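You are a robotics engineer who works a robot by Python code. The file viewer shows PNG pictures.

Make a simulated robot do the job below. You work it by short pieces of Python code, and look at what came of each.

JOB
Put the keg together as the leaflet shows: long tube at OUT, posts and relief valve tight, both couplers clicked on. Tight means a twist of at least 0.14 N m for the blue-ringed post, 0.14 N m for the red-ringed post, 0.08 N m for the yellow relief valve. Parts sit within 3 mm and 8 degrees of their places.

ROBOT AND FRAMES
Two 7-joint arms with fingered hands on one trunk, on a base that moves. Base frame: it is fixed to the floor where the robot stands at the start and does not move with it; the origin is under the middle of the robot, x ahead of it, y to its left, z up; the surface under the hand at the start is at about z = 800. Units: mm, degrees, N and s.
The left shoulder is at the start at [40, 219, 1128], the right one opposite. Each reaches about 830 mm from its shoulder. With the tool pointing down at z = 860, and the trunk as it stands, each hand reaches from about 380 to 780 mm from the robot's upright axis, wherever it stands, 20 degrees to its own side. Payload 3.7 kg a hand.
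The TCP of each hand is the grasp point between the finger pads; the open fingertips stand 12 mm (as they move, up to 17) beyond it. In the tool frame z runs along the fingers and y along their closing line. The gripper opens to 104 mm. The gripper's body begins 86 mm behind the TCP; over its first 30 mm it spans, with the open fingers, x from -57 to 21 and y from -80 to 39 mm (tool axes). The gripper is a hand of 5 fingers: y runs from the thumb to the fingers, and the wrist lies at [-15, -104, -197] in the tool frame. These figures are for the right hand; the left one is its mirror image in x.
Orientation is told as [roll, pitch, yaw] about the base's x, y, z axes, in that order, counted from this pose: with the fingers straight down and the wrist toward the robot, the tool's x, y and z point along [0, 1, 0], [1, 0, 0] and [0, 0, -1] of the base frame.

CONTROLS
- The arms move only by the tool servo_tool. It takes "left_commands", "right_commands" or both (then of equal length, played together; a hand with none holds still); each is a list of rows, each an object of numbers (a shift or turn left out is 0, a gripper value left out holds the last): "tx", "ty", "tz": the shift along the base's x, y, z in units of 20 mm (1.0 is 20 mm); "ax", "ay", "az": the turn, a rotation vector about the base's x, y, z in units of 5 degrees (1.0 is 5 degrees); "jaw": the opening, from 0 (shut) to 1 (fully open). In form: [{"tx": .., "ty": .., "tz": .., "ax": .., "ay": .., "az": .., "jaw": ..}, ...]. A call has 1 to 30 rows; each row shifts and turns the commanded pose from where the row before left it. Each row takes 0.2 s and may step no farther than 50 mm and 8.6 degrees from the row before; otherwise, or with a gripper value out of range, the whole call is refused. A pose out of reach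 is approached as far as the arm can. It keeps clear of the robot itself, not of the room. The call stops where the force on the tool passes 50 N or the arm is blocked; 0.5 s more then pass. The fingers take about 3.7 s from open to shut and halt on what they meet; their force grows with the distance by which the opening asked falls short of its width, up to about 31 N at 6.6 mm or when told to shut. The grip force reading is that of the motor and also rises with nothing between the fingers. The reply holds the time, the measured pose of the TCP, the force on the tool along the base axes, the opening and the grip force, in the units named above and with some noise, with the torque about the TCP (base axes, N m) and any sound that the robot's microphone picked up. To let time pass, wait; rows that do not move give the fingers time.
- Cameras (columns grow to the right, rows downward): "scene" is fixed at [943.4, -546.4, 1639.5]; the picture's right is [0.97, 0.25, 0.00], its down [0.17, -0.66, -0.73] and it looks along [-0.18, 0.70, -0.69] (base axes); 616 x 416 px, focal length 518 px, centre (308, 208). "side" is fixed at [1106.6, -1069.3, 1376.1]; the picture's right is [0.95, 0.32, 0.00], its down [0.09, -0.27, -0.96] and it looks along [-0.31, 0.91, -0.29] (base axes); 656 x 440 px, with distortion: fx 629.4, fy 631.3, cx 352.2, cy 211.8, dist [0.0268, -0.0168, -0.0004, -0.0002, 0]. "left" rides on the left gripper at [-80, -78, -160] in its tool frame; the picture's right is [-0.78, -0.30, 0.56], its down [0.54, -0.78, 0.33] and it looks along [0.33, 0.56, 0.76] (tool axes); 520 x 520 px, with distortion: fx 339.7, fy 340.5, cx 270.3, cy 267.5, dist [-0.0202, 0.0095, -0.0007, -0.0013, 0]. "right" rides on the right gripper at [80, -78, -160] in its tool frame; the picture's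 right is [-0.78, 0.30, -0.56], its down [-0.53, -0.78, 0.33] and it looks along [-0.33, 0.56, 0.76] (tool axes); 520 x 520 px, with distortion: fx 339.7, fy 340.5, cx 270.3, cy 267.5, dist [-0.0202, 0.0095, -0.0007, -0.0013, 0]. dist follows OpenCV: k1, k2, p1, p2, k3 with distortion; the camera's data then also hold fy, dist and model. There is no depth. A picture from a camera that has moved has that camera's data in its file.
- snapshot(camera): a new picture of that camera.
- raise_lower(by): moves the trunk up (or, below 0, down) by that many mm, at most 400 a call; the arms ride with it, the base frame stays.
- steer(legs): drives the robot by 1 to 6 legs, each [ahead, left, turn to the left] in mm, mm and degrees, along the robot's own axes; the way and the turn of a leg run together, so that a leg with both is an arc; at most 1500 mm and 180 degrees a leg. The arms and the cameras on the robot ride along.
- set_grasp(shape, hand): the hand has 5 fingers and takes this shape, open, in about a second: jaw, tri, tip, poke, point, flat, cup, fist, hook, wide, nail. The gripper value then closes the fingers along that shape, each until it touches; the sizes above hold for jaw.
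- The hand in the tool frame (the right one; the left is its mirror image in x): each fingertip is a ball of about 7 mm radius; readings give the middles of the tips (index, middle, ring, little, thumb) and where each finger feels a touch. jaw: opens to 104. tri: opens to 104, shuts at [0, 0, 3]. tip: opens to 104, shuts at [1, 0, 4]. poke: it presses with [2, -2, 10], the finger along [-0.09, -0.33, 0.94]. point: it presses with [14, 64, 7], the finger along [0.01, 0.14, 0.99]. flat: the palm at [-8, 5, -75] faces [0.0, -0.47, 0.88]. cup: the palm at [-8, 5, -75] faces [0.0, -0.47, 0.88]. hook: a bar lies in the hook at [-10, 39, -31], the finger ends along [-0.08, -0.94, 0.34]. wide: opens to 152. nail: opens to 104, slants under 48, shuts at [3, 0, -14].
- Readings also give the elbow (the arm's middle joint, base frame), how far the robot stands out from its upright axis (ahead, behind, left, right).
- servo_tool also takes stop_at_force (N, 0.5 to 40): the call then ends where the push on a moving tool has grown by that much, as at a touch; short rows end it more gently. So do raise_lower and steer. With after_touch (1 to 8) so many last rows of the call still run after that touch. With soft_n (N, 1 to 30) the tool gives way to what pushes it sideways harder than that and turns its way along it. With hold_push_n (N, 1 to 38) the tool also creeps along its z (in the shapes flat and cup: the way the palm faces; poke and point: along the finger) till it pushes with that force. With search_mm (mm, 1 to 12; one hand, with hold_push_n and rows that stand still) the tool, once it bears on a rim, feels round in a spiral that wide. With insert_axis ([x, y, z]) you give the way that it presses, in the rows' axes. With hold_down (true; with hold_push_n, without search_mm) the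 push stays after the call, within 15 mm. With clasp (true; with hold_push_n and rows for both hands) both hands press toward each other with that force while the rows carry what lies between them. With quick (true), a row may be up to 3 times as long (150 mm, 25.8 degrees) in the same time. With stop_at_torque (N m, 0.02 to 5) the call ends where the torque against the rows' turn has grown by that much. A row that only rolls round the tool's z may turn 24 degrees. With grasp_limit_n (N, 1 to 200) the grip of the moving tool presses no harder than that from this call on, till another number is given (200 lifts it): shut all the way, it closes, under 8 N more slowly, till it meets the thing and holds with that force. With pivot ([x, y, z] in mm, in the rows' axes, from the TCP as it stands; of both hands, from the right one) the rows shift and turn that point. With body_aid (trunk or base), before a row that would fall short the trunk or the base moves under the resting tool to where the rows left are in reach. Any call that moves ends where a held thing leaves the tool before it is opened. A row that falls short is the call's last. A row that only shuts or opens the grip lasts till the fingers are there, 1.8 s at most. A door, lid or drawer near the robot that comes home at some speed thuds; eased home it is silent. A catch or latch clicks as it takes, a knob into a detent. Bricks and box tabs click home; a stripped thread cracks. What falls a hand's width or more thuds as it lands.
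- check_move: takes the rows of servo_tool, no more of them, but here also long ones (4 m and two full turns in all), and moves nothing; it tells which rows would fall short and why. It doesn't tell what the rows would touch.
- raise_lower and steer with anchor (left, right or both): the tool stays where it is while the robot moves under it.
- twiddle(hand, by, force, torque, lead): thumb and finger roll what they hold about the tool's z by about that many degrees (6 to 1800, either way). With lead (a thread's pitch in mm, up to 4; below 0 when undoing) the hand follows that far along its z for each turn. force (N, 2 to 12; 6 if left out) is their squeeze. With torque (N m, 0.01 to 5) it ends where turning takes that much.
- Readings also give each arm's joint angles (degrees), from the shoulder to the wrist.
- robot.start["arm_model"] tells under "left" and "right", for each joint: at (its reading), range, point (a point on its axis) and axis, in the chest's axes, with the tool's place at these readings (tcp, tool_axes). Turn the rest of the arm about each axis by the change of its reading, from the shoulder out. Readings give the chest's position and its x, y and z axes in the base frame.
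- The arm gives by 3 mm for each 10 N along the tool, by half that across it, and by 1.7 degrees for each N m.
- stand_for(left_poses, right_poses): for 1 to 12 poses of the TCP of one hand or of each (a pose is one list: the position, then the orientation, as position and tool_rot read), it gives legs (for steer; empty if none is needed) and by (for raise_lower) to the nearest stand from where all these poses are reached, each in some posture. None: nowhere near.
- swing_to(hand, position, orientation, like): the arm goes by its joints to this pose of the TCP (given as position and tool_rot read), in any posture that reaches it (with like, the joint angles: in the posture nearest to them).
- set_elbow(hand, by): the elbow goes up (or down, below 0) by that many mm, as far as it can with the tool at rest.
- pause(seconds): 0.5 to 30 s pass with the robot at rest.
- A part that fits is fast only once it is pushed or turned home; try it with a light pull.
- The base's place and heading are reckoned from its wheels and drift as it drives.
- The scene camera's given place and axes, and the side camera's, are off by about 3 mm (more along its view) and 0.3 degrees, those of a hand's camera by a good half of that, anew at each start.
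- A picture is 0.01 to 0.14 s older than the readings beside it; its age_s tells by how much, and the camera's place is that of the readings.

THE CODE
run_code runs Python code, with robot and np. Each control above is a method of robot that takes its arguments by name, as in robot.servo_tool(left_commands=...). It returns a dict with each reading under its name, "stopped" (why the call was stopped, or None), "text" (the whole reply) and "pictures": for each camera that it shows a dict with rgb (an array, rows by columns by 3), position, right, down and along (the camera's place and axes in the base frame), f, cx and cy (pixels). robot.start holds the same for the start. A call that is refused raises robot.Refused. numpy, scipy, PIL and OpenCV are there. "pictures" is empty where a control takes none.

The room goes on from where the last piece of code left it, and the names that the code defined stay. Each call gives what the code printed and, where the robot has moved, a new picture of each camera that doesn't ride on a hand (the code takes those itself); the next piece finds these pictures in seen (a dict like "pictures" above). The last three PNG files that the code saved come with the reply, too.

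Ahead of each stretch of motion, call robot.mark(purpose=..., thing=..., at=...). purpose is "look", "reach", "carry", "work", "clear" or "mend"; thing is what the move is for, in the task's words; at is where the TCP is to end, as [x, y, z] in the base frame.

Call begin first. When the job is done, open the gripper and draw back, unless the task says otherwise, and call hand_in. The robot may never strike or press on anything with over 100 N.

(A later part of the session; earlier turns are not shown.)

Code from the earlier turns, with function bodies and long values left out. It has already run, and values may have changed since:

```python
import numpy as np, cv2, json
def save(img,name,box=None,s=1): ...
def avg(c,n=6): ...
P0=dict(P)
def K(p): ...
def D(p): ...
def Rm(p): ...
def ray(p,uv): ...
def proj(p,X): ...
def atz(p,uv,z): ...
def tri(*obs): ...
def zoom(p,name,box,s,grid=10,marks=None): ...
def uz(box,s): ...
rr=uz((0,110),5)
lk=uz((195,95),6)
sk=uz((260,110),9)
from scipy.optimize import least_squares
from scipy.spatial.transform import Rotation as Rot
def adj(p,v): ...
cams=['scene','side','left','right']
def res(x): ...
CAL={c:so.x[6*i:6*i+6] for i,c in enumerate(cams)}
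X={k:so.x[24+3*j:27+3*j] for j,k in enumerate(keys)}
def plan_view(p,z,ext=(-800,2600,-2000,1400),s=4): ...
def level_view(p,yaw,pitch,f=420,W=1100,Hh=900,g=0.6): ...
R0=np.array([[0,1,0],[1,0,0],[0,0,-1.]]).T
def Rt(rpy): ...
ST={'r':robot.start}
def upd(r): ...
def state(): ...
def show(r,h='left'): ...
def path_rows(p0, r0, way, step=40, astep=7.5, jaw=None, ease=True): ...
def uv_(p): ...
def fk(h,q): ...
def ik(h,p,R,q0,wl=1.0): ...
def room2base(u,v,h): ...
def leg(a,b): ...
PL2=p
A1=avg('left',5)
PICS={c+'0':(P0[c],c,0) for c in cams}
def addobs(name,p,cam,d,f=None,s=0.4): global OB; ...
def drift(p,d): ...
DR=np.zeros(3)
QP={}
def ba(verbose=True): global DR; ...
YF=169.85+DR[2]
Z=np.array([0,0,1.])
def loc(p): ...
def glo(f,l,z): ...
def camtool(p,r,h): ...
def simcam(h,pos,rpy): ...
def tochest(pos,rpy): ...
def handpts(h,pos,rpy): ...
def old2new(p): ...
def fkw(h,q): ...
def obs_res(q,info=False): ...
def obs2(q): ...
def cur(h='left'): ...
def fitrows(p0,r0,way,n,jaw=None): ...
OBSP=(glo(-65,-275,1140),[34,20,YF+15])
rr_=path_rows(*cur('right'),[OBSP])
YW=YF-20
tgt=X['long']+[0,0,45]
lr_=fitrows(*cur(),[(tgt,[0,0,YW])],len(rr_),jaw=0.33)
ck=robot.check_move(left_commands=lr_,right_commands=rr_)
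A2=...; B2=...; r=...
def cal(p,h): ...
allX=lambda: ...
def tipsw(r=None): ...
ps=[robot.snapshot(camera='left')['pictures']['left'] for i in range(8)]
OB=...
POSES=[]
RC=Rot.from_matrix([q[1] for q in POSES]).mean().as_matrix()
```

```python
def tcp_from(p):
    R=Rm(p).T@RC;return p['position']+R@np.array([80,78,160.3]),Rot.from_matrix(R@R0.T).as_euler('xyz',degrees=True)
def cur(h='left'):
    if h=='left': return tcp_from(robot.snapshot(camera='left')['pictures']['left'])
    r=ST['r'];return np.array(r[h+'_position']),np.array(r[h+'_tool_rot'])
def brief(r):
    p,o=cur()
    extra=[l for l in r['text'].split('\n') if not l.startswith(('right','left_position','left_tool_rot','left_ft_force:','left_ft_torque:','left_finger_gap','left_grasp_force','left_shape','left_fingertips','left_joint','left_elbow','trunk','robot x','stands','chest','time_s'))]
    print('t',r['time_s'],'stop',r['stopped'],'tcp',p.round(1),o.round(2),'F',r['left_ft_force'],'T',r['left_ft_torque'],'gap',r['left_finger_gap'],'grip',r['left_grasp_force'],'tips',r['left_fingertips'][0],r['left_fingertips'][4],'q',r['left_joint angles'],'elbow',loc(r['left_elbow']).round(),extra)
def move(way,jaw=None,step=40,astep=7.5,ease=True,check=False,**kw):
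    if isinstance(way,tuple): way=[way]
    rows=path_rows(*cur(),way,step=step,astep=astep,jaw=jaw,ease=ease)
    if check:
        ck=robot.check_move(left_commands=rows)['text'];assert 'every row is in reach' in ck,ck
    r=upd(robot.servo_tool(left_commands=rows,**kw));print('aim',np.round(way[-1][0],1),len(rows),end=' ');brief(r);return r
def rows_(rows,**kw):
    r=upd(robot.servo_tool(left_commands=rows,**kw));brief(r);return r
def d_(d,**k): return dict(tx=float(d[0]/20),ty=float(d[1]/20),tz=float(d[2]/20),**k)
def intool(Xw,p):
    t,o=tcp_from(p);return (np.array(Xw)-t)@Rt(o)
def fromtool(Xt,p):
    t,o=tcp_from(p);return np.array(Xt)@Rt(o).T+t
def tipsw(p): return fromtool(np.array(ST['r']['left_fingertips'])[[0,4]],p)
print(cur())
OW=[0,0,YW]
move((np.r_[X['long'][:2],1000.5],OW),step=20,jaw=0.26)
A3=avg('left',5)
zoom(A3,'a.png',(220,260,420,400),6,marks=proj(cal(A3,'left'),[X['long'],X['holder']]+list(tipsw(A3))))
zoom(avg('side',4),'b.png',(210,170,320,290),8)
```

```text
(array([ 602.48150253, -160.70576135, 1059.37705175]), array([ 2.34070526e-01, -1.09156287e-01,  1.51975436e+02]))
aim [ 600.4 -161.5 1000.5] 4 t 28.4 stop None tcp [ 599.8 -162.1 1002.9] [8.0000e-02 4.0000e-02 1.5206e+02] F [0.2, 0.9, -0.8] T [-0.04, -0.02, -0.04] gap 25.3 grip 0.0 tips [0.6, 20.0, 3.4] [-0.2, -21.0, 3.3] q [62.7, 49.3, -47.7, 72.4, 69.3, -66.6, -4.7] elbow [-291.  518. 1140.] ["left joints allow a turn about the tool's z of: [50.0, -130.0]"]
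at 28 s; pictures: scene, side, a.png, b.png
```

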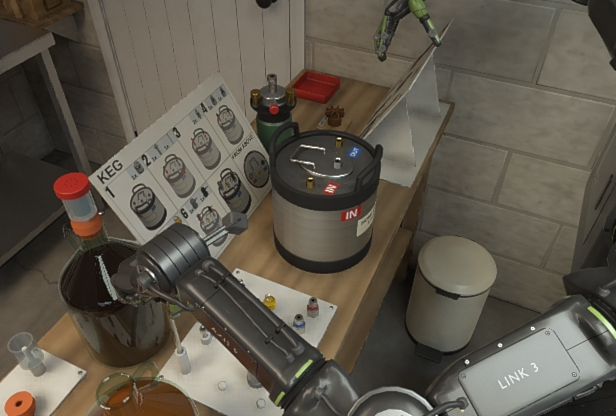

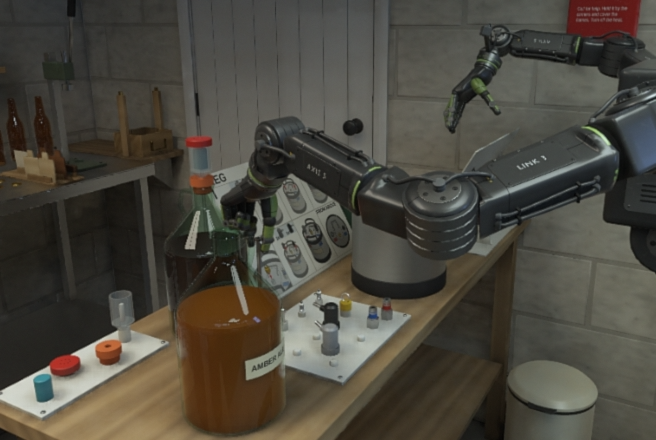

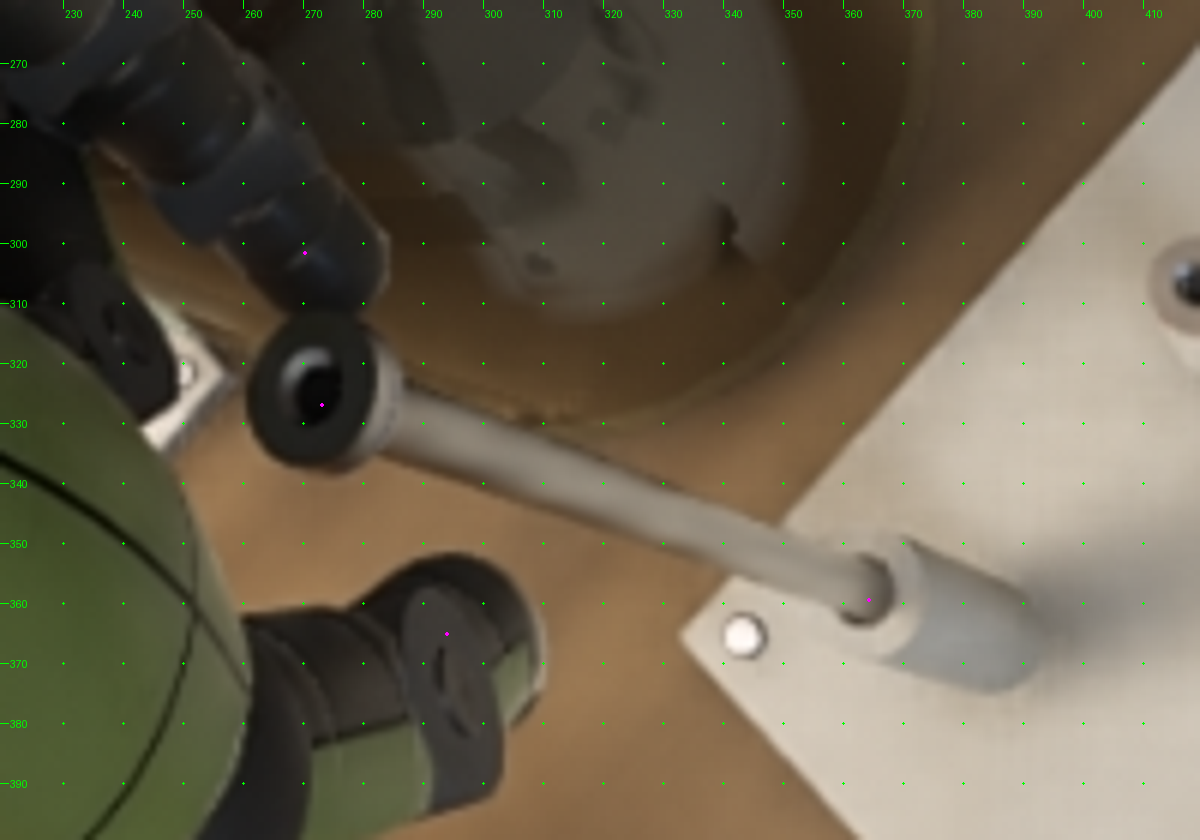

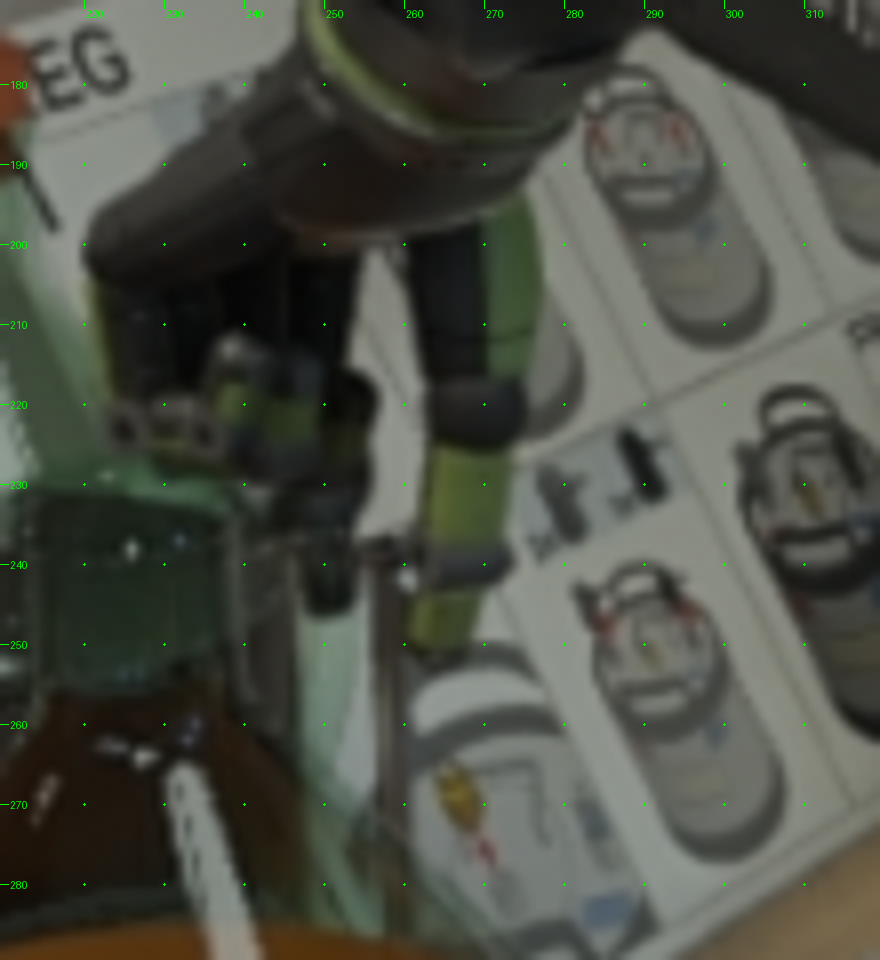

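```python
import time
print(ST['r']['left_position'],tcp_from(A3))
g0=cv2.cvtColor(A3['rgb'],cv2.COLOR_RGB2GRAY).astype(np.float32)
for i in range(3):
    p=robot.snapshot(camera='left')['pictures']['left']
    g=cv2.cvtColor(p['rgb'],cv2.COLOR_RGB2GRAY).astype(np.float32)
    print(tcp_from(p)[0].round(2),cv2.phaseCorrelate(g0[200:460,330:510],g[200:460,330:510])[0],p['age_s'])
    time.sleep(0.3)
r=upd(robot.pause(seconds=0.5));print(r['left_position'],r['chest position']);brief(r)
p=robot.snapshot(camera='left')['pictures']['left']
g=cv2.cvtColor(p['rgb'],cv2.COLOR_RGB2GRAY).astype(np.float32)
print(tcp_from(p)[0].round(2),cv2.phaseCorrelate(g0[200:460,330:510],g[200:460,330:510])[0],p['age_s'])
zoom(A3,'a.png',(250,160,520,450),4,marks=proj(cal(A3,'left'),allX()))
```

```text
[601.2, -162.9, 1001.4] (array([ 599.81509804, -162.0850711 , 1002.85016531]), array([7.96568014e-02, 4.49998599e-02, 1.52060451e+02]))
[ 599.82 -162.09 1002.85] (0.01095740414410784, -0.010344644802273706) 0.039
[ 599.82 -162.09 1002.85] (0.009017947732260723, -0.0004659545384413377) 0.039
[ 599.82 -162.09 1002.85] (0.008466137063948054, -0.014582150539496297) 0.039
[601.2, -162.9, 1001.4] [1268.3, 81.1, 1226.7]
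t 28.9 stop None tcp [ 599.7 -162.2 1002.9] [7.0000e-02 5.0000e-02 1.5206e+02] F [-0.2, -0.2, 0.6] T [-0.04, -0.01, 0.02] gap 25.3 grip 0.2 tips [0.6, 20.0, 3.4] [-0.2, -21.0, 3.3] q [62.7, 49.3, -47.7, 72.4, 69.3, -66.6, -4.7] elbow [-291.  518. 1140.] ['left_mean force: [-0.06, -0.18, 0.11]']
[ 599.74 -162.18 1002.94] (0.06341850883504208, -0.04619328552647062) 0.047
at 29 s; pictures: scene, side, a.png
```

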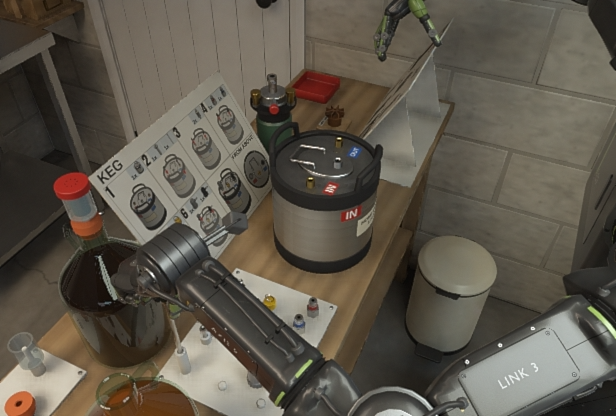

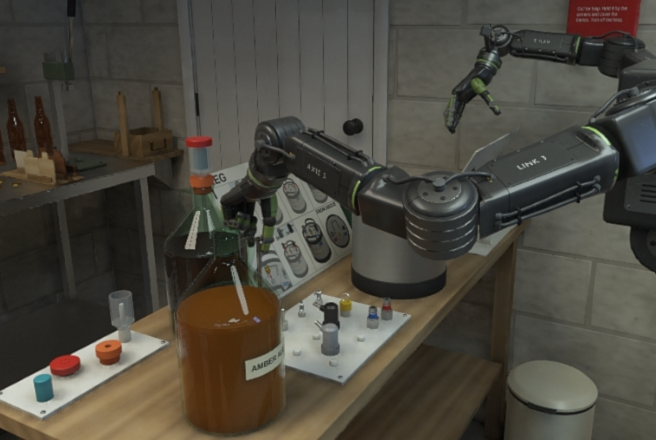

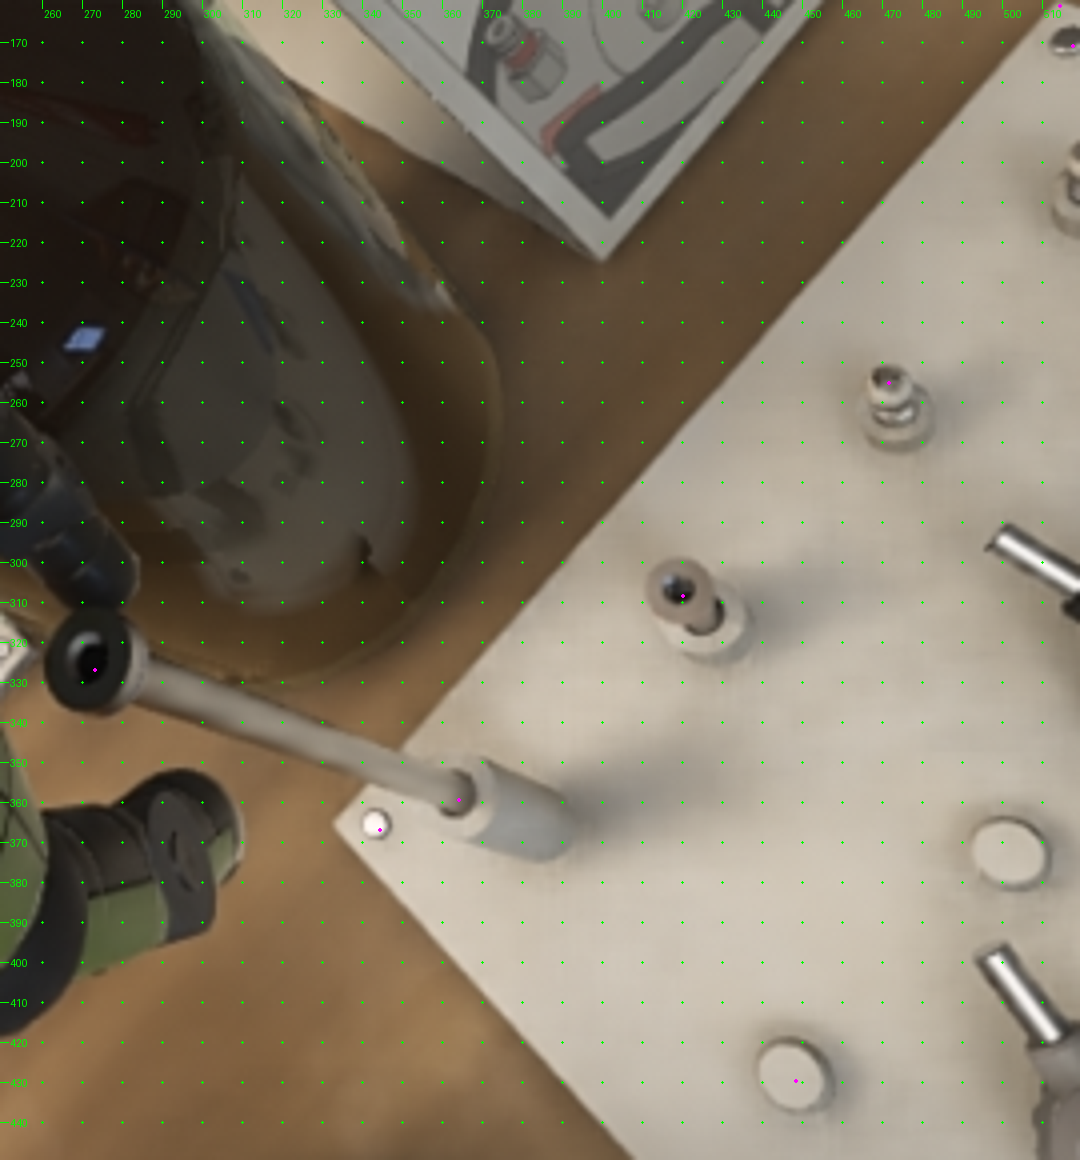

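```python
def fuse(p,pos,h='left'):
    q=dict(p);q['position']=p['position']+0.5*(np.array(pos)-tcp_from(p)[0]);return q
def lpic(n=5): return fuse(avg('left',n),ST['r']['left_position'])
PICS['A1']=(fuse(A1,[713.8,-44.8,1247.3]),'left',1);PICS['A2']=(fuse(A2,[602.4,-160.8,1058.7]),'left',1);PICS['left0']=(fuse(P0['left'],robot.start['left_position']),'left',0)
A3=lpic()
addobs('A3',A3,'left',dict(short=(679,589),holder=(455,793),s4=(375,824),s1=(1069,40),k3=(794,1074),pop1=(887,378),k4=(1008,851),c4=(332,824),leaf=(602,263)),uz((250,160),4),s=.3)
OB.append(('A3','long',np.array(uz((220,260),6)(311,388)),.3))
f_=uz((250,180),5);OB+=[('A2','k4',np.array(f_(1265,997)),.3),('A2','c4',np.array(f_(509,963)),.3),('A2','leaf',np.array(f_(808,329)),.3)]
f_=uz((260,265),5);OB+=[('A1','k4',np.array(f_(632,618)),.3),('A1','leaf',np.array(f_(563,125)),.3),('right0','k4',np.array(rr(482,622)),.3),('right0','c4',np.array(rr(490,1152)),.4),('B2','c4',np.array(uz((0,60),7)(229,151)),.3)]
for k,z in [('k4',811),('c4',804),('leaf',800)]: X[k]=atz(cal(A3,'left'),[o[2] for o in OB if o[:2]==('A3',k)][0],z)
import inspect
def ba(verbose=True):
    global DR
    names=list(PICS);ks=sorted({o[1] for o in OB});n0=27+6*len(names)
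    grp={n:[o for o in OB if o[0]==n] for n in names}
    idx={n:[ks.index(o[1]) for o in grp[n]] for n in names};uvs={n:np.array([o[2] for o in grp[n]]) for n in names};sg={n:np.array([[o[3]] for o in grp[n]]) for n in names}
    def cams_(x):
        Q={}
        for i,n in enumerate(names):
            p,c,e=PICS[n];j=cams.index(c);q=adj(p,x[6*j:6*j+6]+x[27+6*i:33+6*i])
            Q[n]=drift(q,x[24:27]) if (e==0 or j<2) else q
        return Q
    def res(x):
        Q=cams_(x);r=[];Xs=x[n0:].reshape(-1,3)
        for n in names: r.append(((proj(Q[n],Xs[idx[n]])-uvs[n])/sg[n]).ravel())
        for i in range(4): r.append(x[6*i:6*i+6]/np.array([2,2,3.5,.2,.2,.2])/(1 if i<2 else .55))
        r.append((x[27:n0].reshape(-1,6)/np.array([.65,.65,.65,.06,.06,.06])).ravel())
        return np.concatenate(r)
    x0=np.r_[np.concatenate([CAL[c] for c in cams]),DR,np.zeros(6*len(names)),np.concatenate([X[k] for k in ks])]
    m=len(res(x0));Sp=np.zeros((m,len(x0)),bool);row=0
    for i,n in enumerate(names):
        j=cams.index(PICS[n][1])
        for k in idx[n]:
            Sp[row:row+2,6*j:6*j+6]=1;Sp[row:row+2,24:27]=1;Sp[row:row+2,27+6*i:33+6*i]=1;Sp[row:row+2,n0+3*k:n0+3*k+3]=1;row+=2
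    for c in list(range(24))+list(range(27,n0)): Sp[row,c]=1;row+=1
    from scipy.optimize._numdiff import approx_derivative
    from scipy.sparse import csr_matrix
    jac=lambda x:approx_derivative(res,x,method='2-point',abs_step=1e-4,sparsity=csr_matrix(Sp)).toarray()
    so=least_squares(res,x0,jac=jac,max_nfev=15);so=least_squares(res,so.x,jac=jac,loss='soft_l1',f_scale=2,max_nfev=25)
    for i,c in enumerate(cams): CAL[c]=so.x[6*i:6*i+6]
    DR=so.x[24:27];QP.update(cams_(so.x))
    for j,k in enumerate(ks): X[k]=so.x[n0+3*j:n0+3*j+3]
    print('cost',round(so.cost,1),len(OB),'drift',DR.round(2),{c:CAL[c].round(2).tolist() for c in cams})
    if verbose:
        for k in ks:
            if verbose is True or k in verbose: print(k,X[k].round(1),{o[0]:(proj(QP[o[0]],X[k])-o[2]).round(1).tolist() for o in OB if o[1]==k})
ba(['long','short','holder','IN','OUT','PRV','inl1','outl','c1','c2','c3','c4','pop1'])
def true_tcp(q): return tcp_from(adj(q,-CAL['left']))
for n in ['A1','A2','A3']: print(n,true_tcp(QP[n]))
t,o=true_tcp(QP['A3']);print('tube in tool',(X['long']-t)@Rt(o))
```

```text
cost 35.5 136 drift [-28.35 -12.93   2.39] {'scene': [-0.09, 0.15, 2.78, -0.12, -0.15, 0.32], 'side': [-0.6, 0.87, 1.8, 0.22, -0.02, -0.03], 'left': [-1.06, 0.23, 1.72, 0.15, 0.04, 0.14], 'right': [0.3, 0.44, 0.57, 0.03, -0.06, -0.03]}
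IN [ 729.5  160.  1017.5] {'scene0': [0.2, 0.3], 'side0': [-0.2, 0.1], 'left0': [-0.3, 0.2], 'B2': [-0.0, -0.0]}
OUT [ 747.9  298.8 1017. ] {'scene0': [-0.0, 0.5], 'side0': [-0.2, -0.5], 'left0': [-0.1, 0.1], 'B2': [-0.0, 0.0]}
PRV [ 764.5  225.9 1022.1] {'scene0': [0.0, 0.5], 'side0': [-0.5, 0.0], 'left0': [-0.4, -0.5], 'B2': [0.0, -0.0]}
c1 [593.   81.5 805.2] {'scene0': [-0.2, 0.1], 'left0': [-0.0, -0.0], 'A1': [0.0, -0.1], 'A2': [0.1, -0.0]}
c2 [820.9  50.4 804.6] {'scene0': [0.0, -0.5], 'side0': [0.1, 0.1], 'left0': [-0.1, 0.0], 'right0': [0.2, 0.3]}
c3 [ 783.  -226.2  805. ] {'side0': [-0.4, 0.0], 'right0': [0.1, -0.2], 'A1': [0.2, 0.1]}
c4 [ 555.6 -195.3  805.6] {'A3': [0.1, 0.3], 'A2': [-0.1, -0.1], 'right0': [-0.4, -0.1], 'B2': [0.0, -0.2]}
holder [ 600.1 -161.2  866.5] {'scene0': [0.4, -0.2], 'right0': [0.1, 0.1], 'A1': [-0.2, 0.4], 'A2': [-0.1, -0.1], 'B2': [0.0, 0.2], 'A3': [-0.1, -0.0]}
inl1 [ 760.7  180.7 1003.5] {'scene0': [0.2, 0.1], 'left0': [-0.0, -0.2], 'B2': [0.1, -0.1]}
long [ 600.1 -161.3 1010.4] {'scene0': [-0.2, 0.1], 'right0': [-0.1, -0.1], 'A1': [-0.1, 0.2], 'A2': [-0.1, -0.0], 'A3': [0.1, 0.0]}
outl [ 772.6  270.  1002.6] {'scene0': [-0.0, -0.3], 'left0': [0.3, -0.4], 'B2': [0.2, 0.0]}
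pop1 [617.8 -32.4 837.4] {'scene0': [0.2, -0.2], 'side0': [0.6, 1.1], 'right0': [0.7, 0.1], 'A1': [0.0, 0.1], 'A2': [0.2, 0.0], 'A3': [-0.3, -0.2]}
short [609.  -96.9 846.4] {'scene0': [0.2, 0.1], 'right0': [0.4, -0.1], 'A1': [-0.1, -0.0], 'A2': [0.1, -0.2], 'B2': [0.1, 0.0], 'A3': [-0.1, 0.0]}
A1 (array([ 714.31924986,  -45.94080927, 1248.14483078]), array([2.90323825e-02, 5.91016617e-02, 1.70202755e+02]))
A2 (array([ 601.87594482, -160.52472601, 1059.3242426 ]), array([ 2.36466340e-01, -1.20269316e-01,  1.51969704e+02]))
A3 (array([ 600.60830852, -162.55287187, 1001.84858909]), array([6.52976850e-02, 5.93142188e-02, 1.52067101e+02]))
tube in tool [-0.89948047  1.03055041 -8.58465887]
at 29 s; pictures: none, as the robot has not moved
```

```python
d=Rt(OW)@np.array([-0.6,1.2,0])
rows_([d_(d,jaw=0.2),dict(jaw=0.0)],grasp_limit_n=12)
A4=lpic()
zoom(A4,'a.png',(220,260,420,400),6,marks=proj(cal(A4,'left'),[X['long'],X['holder']]+list(tipsw(A4))))
```

```text
t 30.8 stop None tcp [ 599.6 -161.  1001.7] [8.0000e-02 4.0000e-02 1.5203e+02] F [0.0, -0.6, 0.0] T [0.05, 0.01, -0.01] gap 5.4 grip 12.1 tips [-2.5, 6.8, 4.0] [-0.1, -9.6, 1.7] q [62.7, 49.1, -47.7, 72.2, 69.2, -66.6, -4.7] elbow [-290.  514. 1140.] ['left_touch: [[-3.1, 3.1, 4.0], -, -, -, [-2.1, -4.8, 2.2]]', "left joints allow a turn about the tool's z of: [50.0, -130.0]"]
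at 31 s; pictures: scene, side, a.png
```

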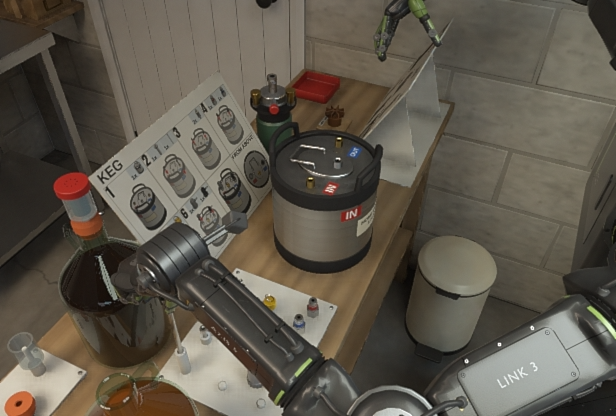

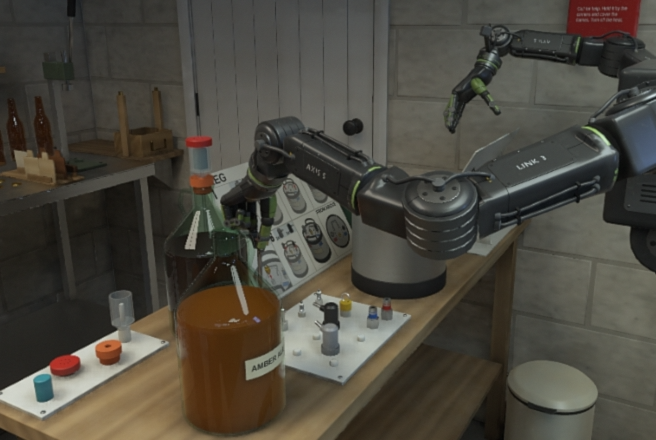

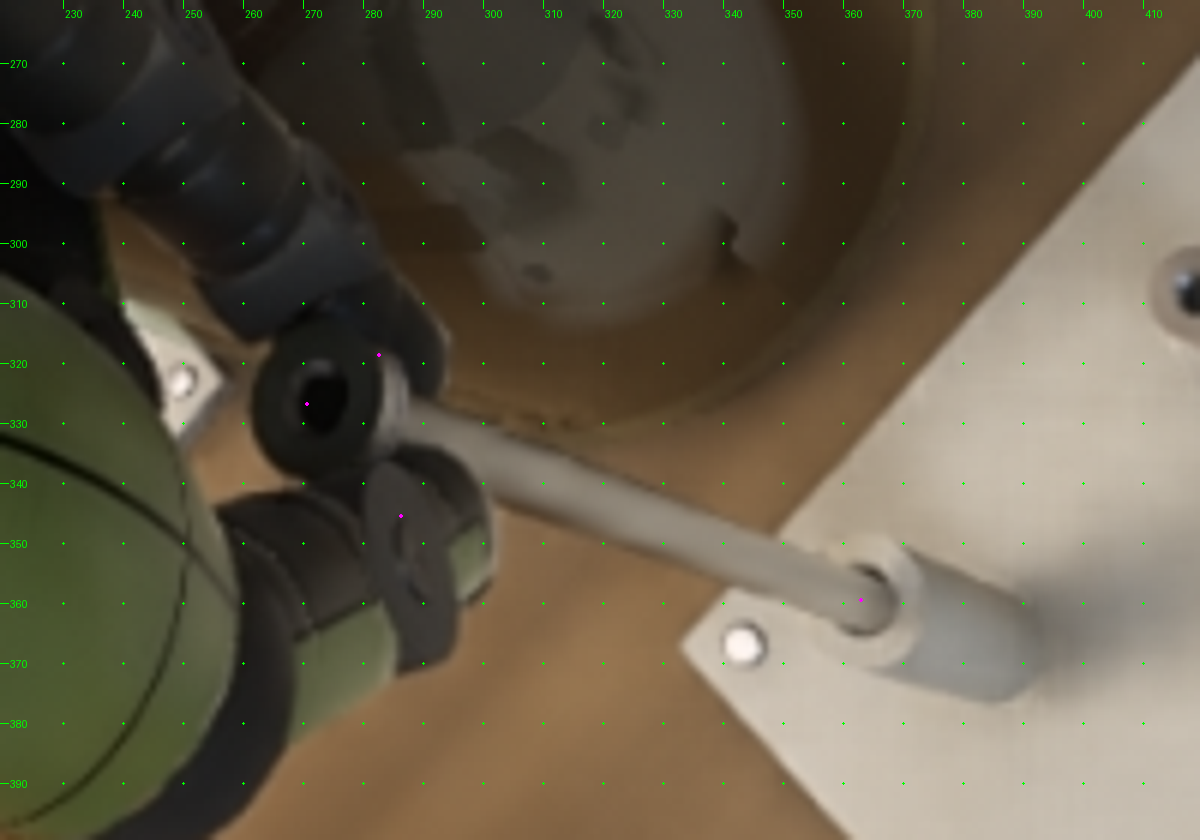

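```python
robot.mark(purpose='carry',thing='long tube to the OUT port',at=(X['OUT']+[0,0,14]).round(1).tolist())
rows_([d_([0,0,z]) for z in [4,10,16,22,28,34,36,34,28,18,8]])
A5=lpic();S5=avg('side',4)
ax=[fromtool([-2.6,-.85,z],A5) for z in [-8.6,50,100,150,191.4]]
zoom(A5,'a.png',(240,280,440,420),6,marks=proj(cal(A5,'left'),ax))
zoom(S5,'b.png',(200,90,320,250),6,marks=proj(QP['side0'],ax))
```

```text
t 33.4 stop None tcp [ 600.6 -158.9 1239.5] [-8.0000e-02 -1.0000e-02  1.5207e+02] F [-0.5, 0.2, -0.6] T [-0.01, -0.02, -0.04] gap 5.5 grip 5.6 tips [-1.0, 8.5, 4.3] [-2.2, -9.9, 2.3] q [94.5, 40.3, -47.0, 56.6, 69.6, -92.4, -7.8] elbow [-241.  478. 1262.] ['left_touch: [[-3.1, 3.3, 4.5], -, -, -, [-2.0, -5.1, 2.1]]', "left joints allow a turn about the tool's z of: [30.0, -110.0]"]
at 33 s; pictures: scene, side, a.png, b.png
```

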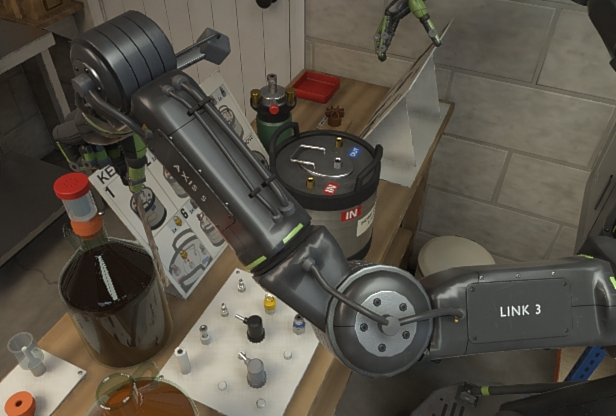

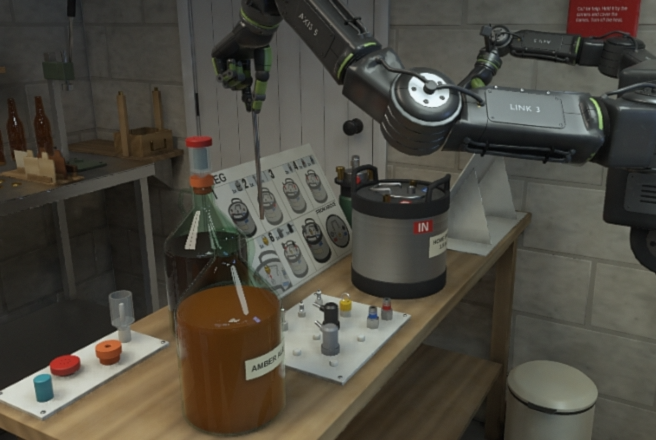

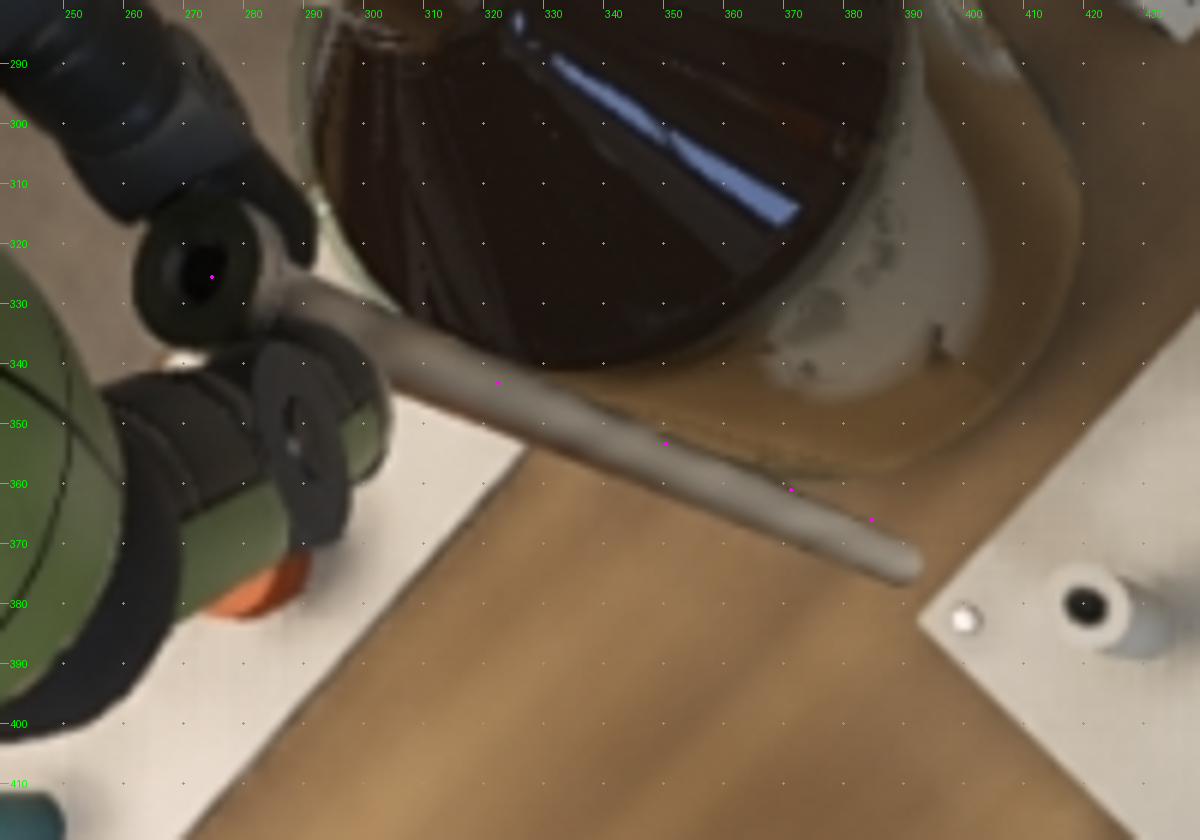

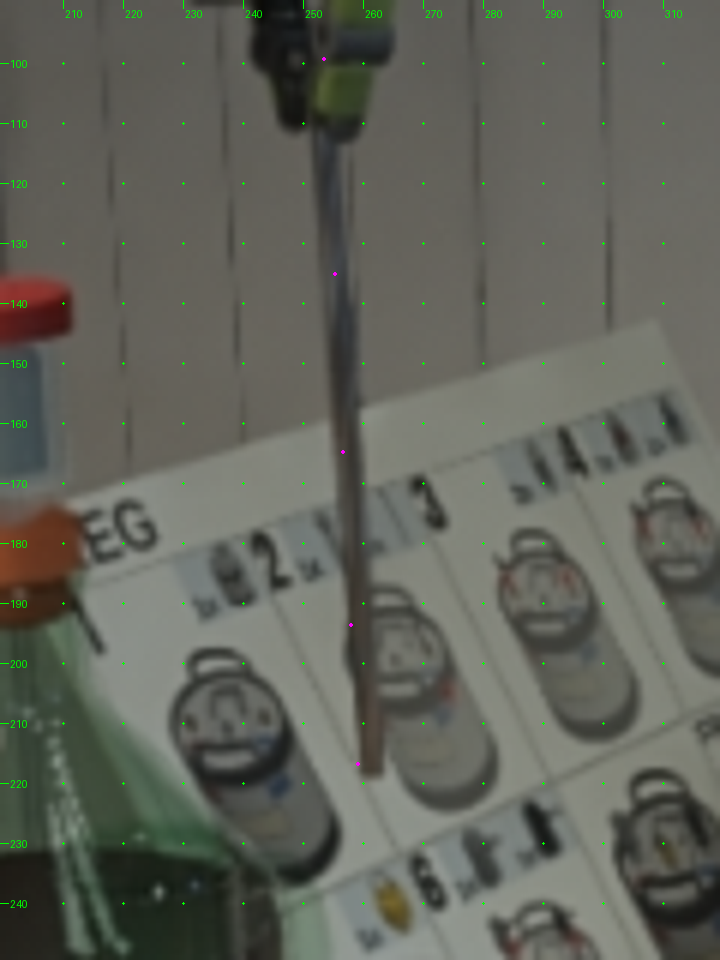

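```python
C5=avg('scene',4)
f_=uz((240,280),6);q=cal(A5,'left')
tip,e=tri((q,f_(899,563)),(QP['side0'],uz((200,90),6)(371,772)));print(tip,e,intool(tip,A5))
top=atz(q,f_(196,272),tcp_from(A5)[0][2]+8.8);print(intool(top,A5),np.linalg.norm(top-tip))
zoom(C5,'a.png',(110,170,200,290),8,marks=proj(QP['scene0'],[top+(tip-top)*k for k in np.linspace(0,1,6)]))
```

```text
[ 609.1 -160.1 1046.7] [[-0.5, -0.1], [0.3, 0.1]] [ -2.76706269  -8.19586428 192.19983679]
[-1.31336358  0.36458355 -8.79805962] 201.18535948233907
at 33 s; pictures: a.png
```

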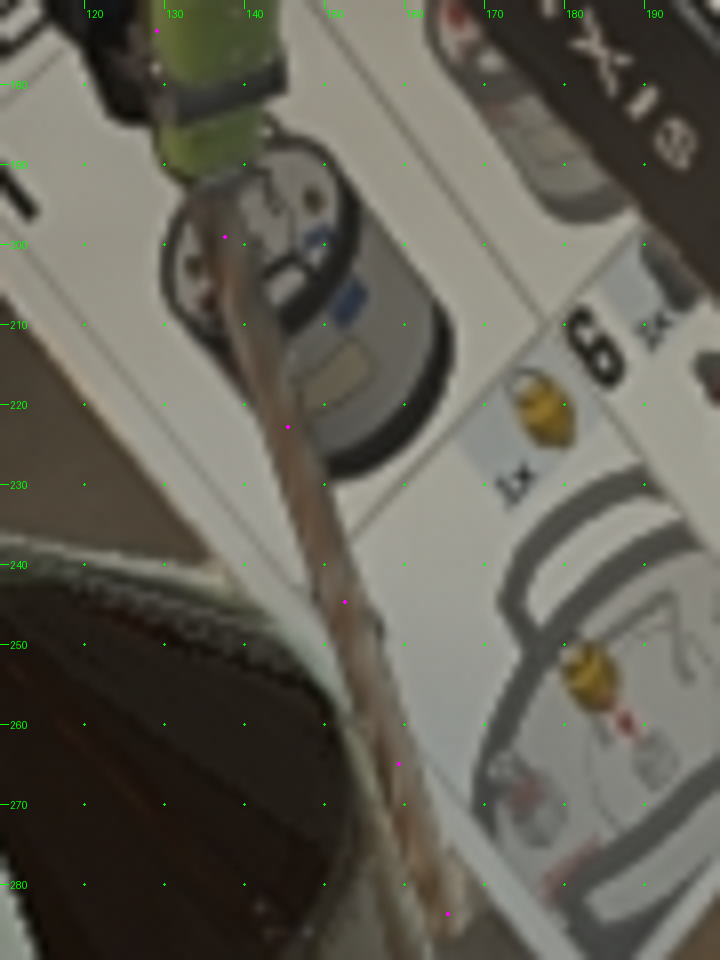

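```python
def upright(axis_t,yaw):
    R=Rt([0,0,yaw]);a=R@axis_t/np.linalg.norm(axis_t);v=np.cross(a,-Z);s=np.linalg.norm(v)
    R2=Rot.from_rotvec(v/max(s,1e-9)*np.arcsin(s)).as_matrix()@R
    return Rot.from_matrix(R2@R0.T).as_euler('xyz',degrees=True)
TIPT=np.array([-2.4,-8.2,192.7]);TOPT=np.array([-1.3,.2,-8.8])
o=upright(TIPT-TOPT,YW);print(o)
pos=lambda tipw:np.array(tipw)-Rt(o)@TIPT
move([(pos(glo(5,110,1062)),o),(pos(glo(0,-50,1052)),o),(pos(X['OUT']+[0,0,14]),o)],step=35,check=True)
A6=lpic();S6=avg('side',4);B6=avg('right',5)
ax=[fromtool(TOPT+(TIPT-TOPT)*k,A6) for k in np.linspace(0,1,5)]
def around(p,q,Xw,name,half=40,s=10,marks=None,grid=10,gamma=1):
    c=proj(q,Xw).round().astype(int);box=(c[0]-half,c[1]-half,c[0]+half,c[1]+half)
    img=p['rgb'] if gamma==1 else (255*(p['rgb']/255.)**gamma).astype(np.uint8)
    zoom(img,name,box,s,grid=grid,marks=None if marks is None else proj(q,marks));return uz(box,s)
KP=lambda:[X[k] for k in ['IN','OUT','PRV','outl','outl2','outl3','outl4','inl1','inl2','inl4']]
fa=uz((240,280),5);zoom(A6,'a.png',(240,280,480,520),5,marks=proj(cal(A6,'left'),ax+KP()))
fb=around(B6,QP['B2'],X['OUT']+[0,0,30],'b.png',55,9,ax+KP())
fc=around(S6,QP['side0'],X['OUT']+[0,0,60],'c.png',45,9,ax+KP(),gamma=.7)
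```

```text
[  0.31277782  -2.38709122 152.08129671]
aim [ 747.1  297.7 1223.9] 16 t 37.8 stop None tcp [ 747.3  295.4 1224.5] [  0.25  -2.32 152.2 ] F [0.7, 0.0, -1.0] T [0.02, -0.05, -0.02] gap 4.0 grip 5.4 tips [-0.2, 7.3, 3.3] [0.2, -10.7, 2.7] q [104.4, -3.3, -72.2, 65.1, 65.5, -85.9, 49.0] elbow [-196.  243. 1314.] ['left_touch: [[-1.6, 3.8, 3.1], -, -, -, [-2.0, -5.0, 1.8]]', "left joints allow a turn about the tool's z of: [70.0, -50.0]"]
at 38 s; pictures: scene, side, a.png, b.png, c.png
```

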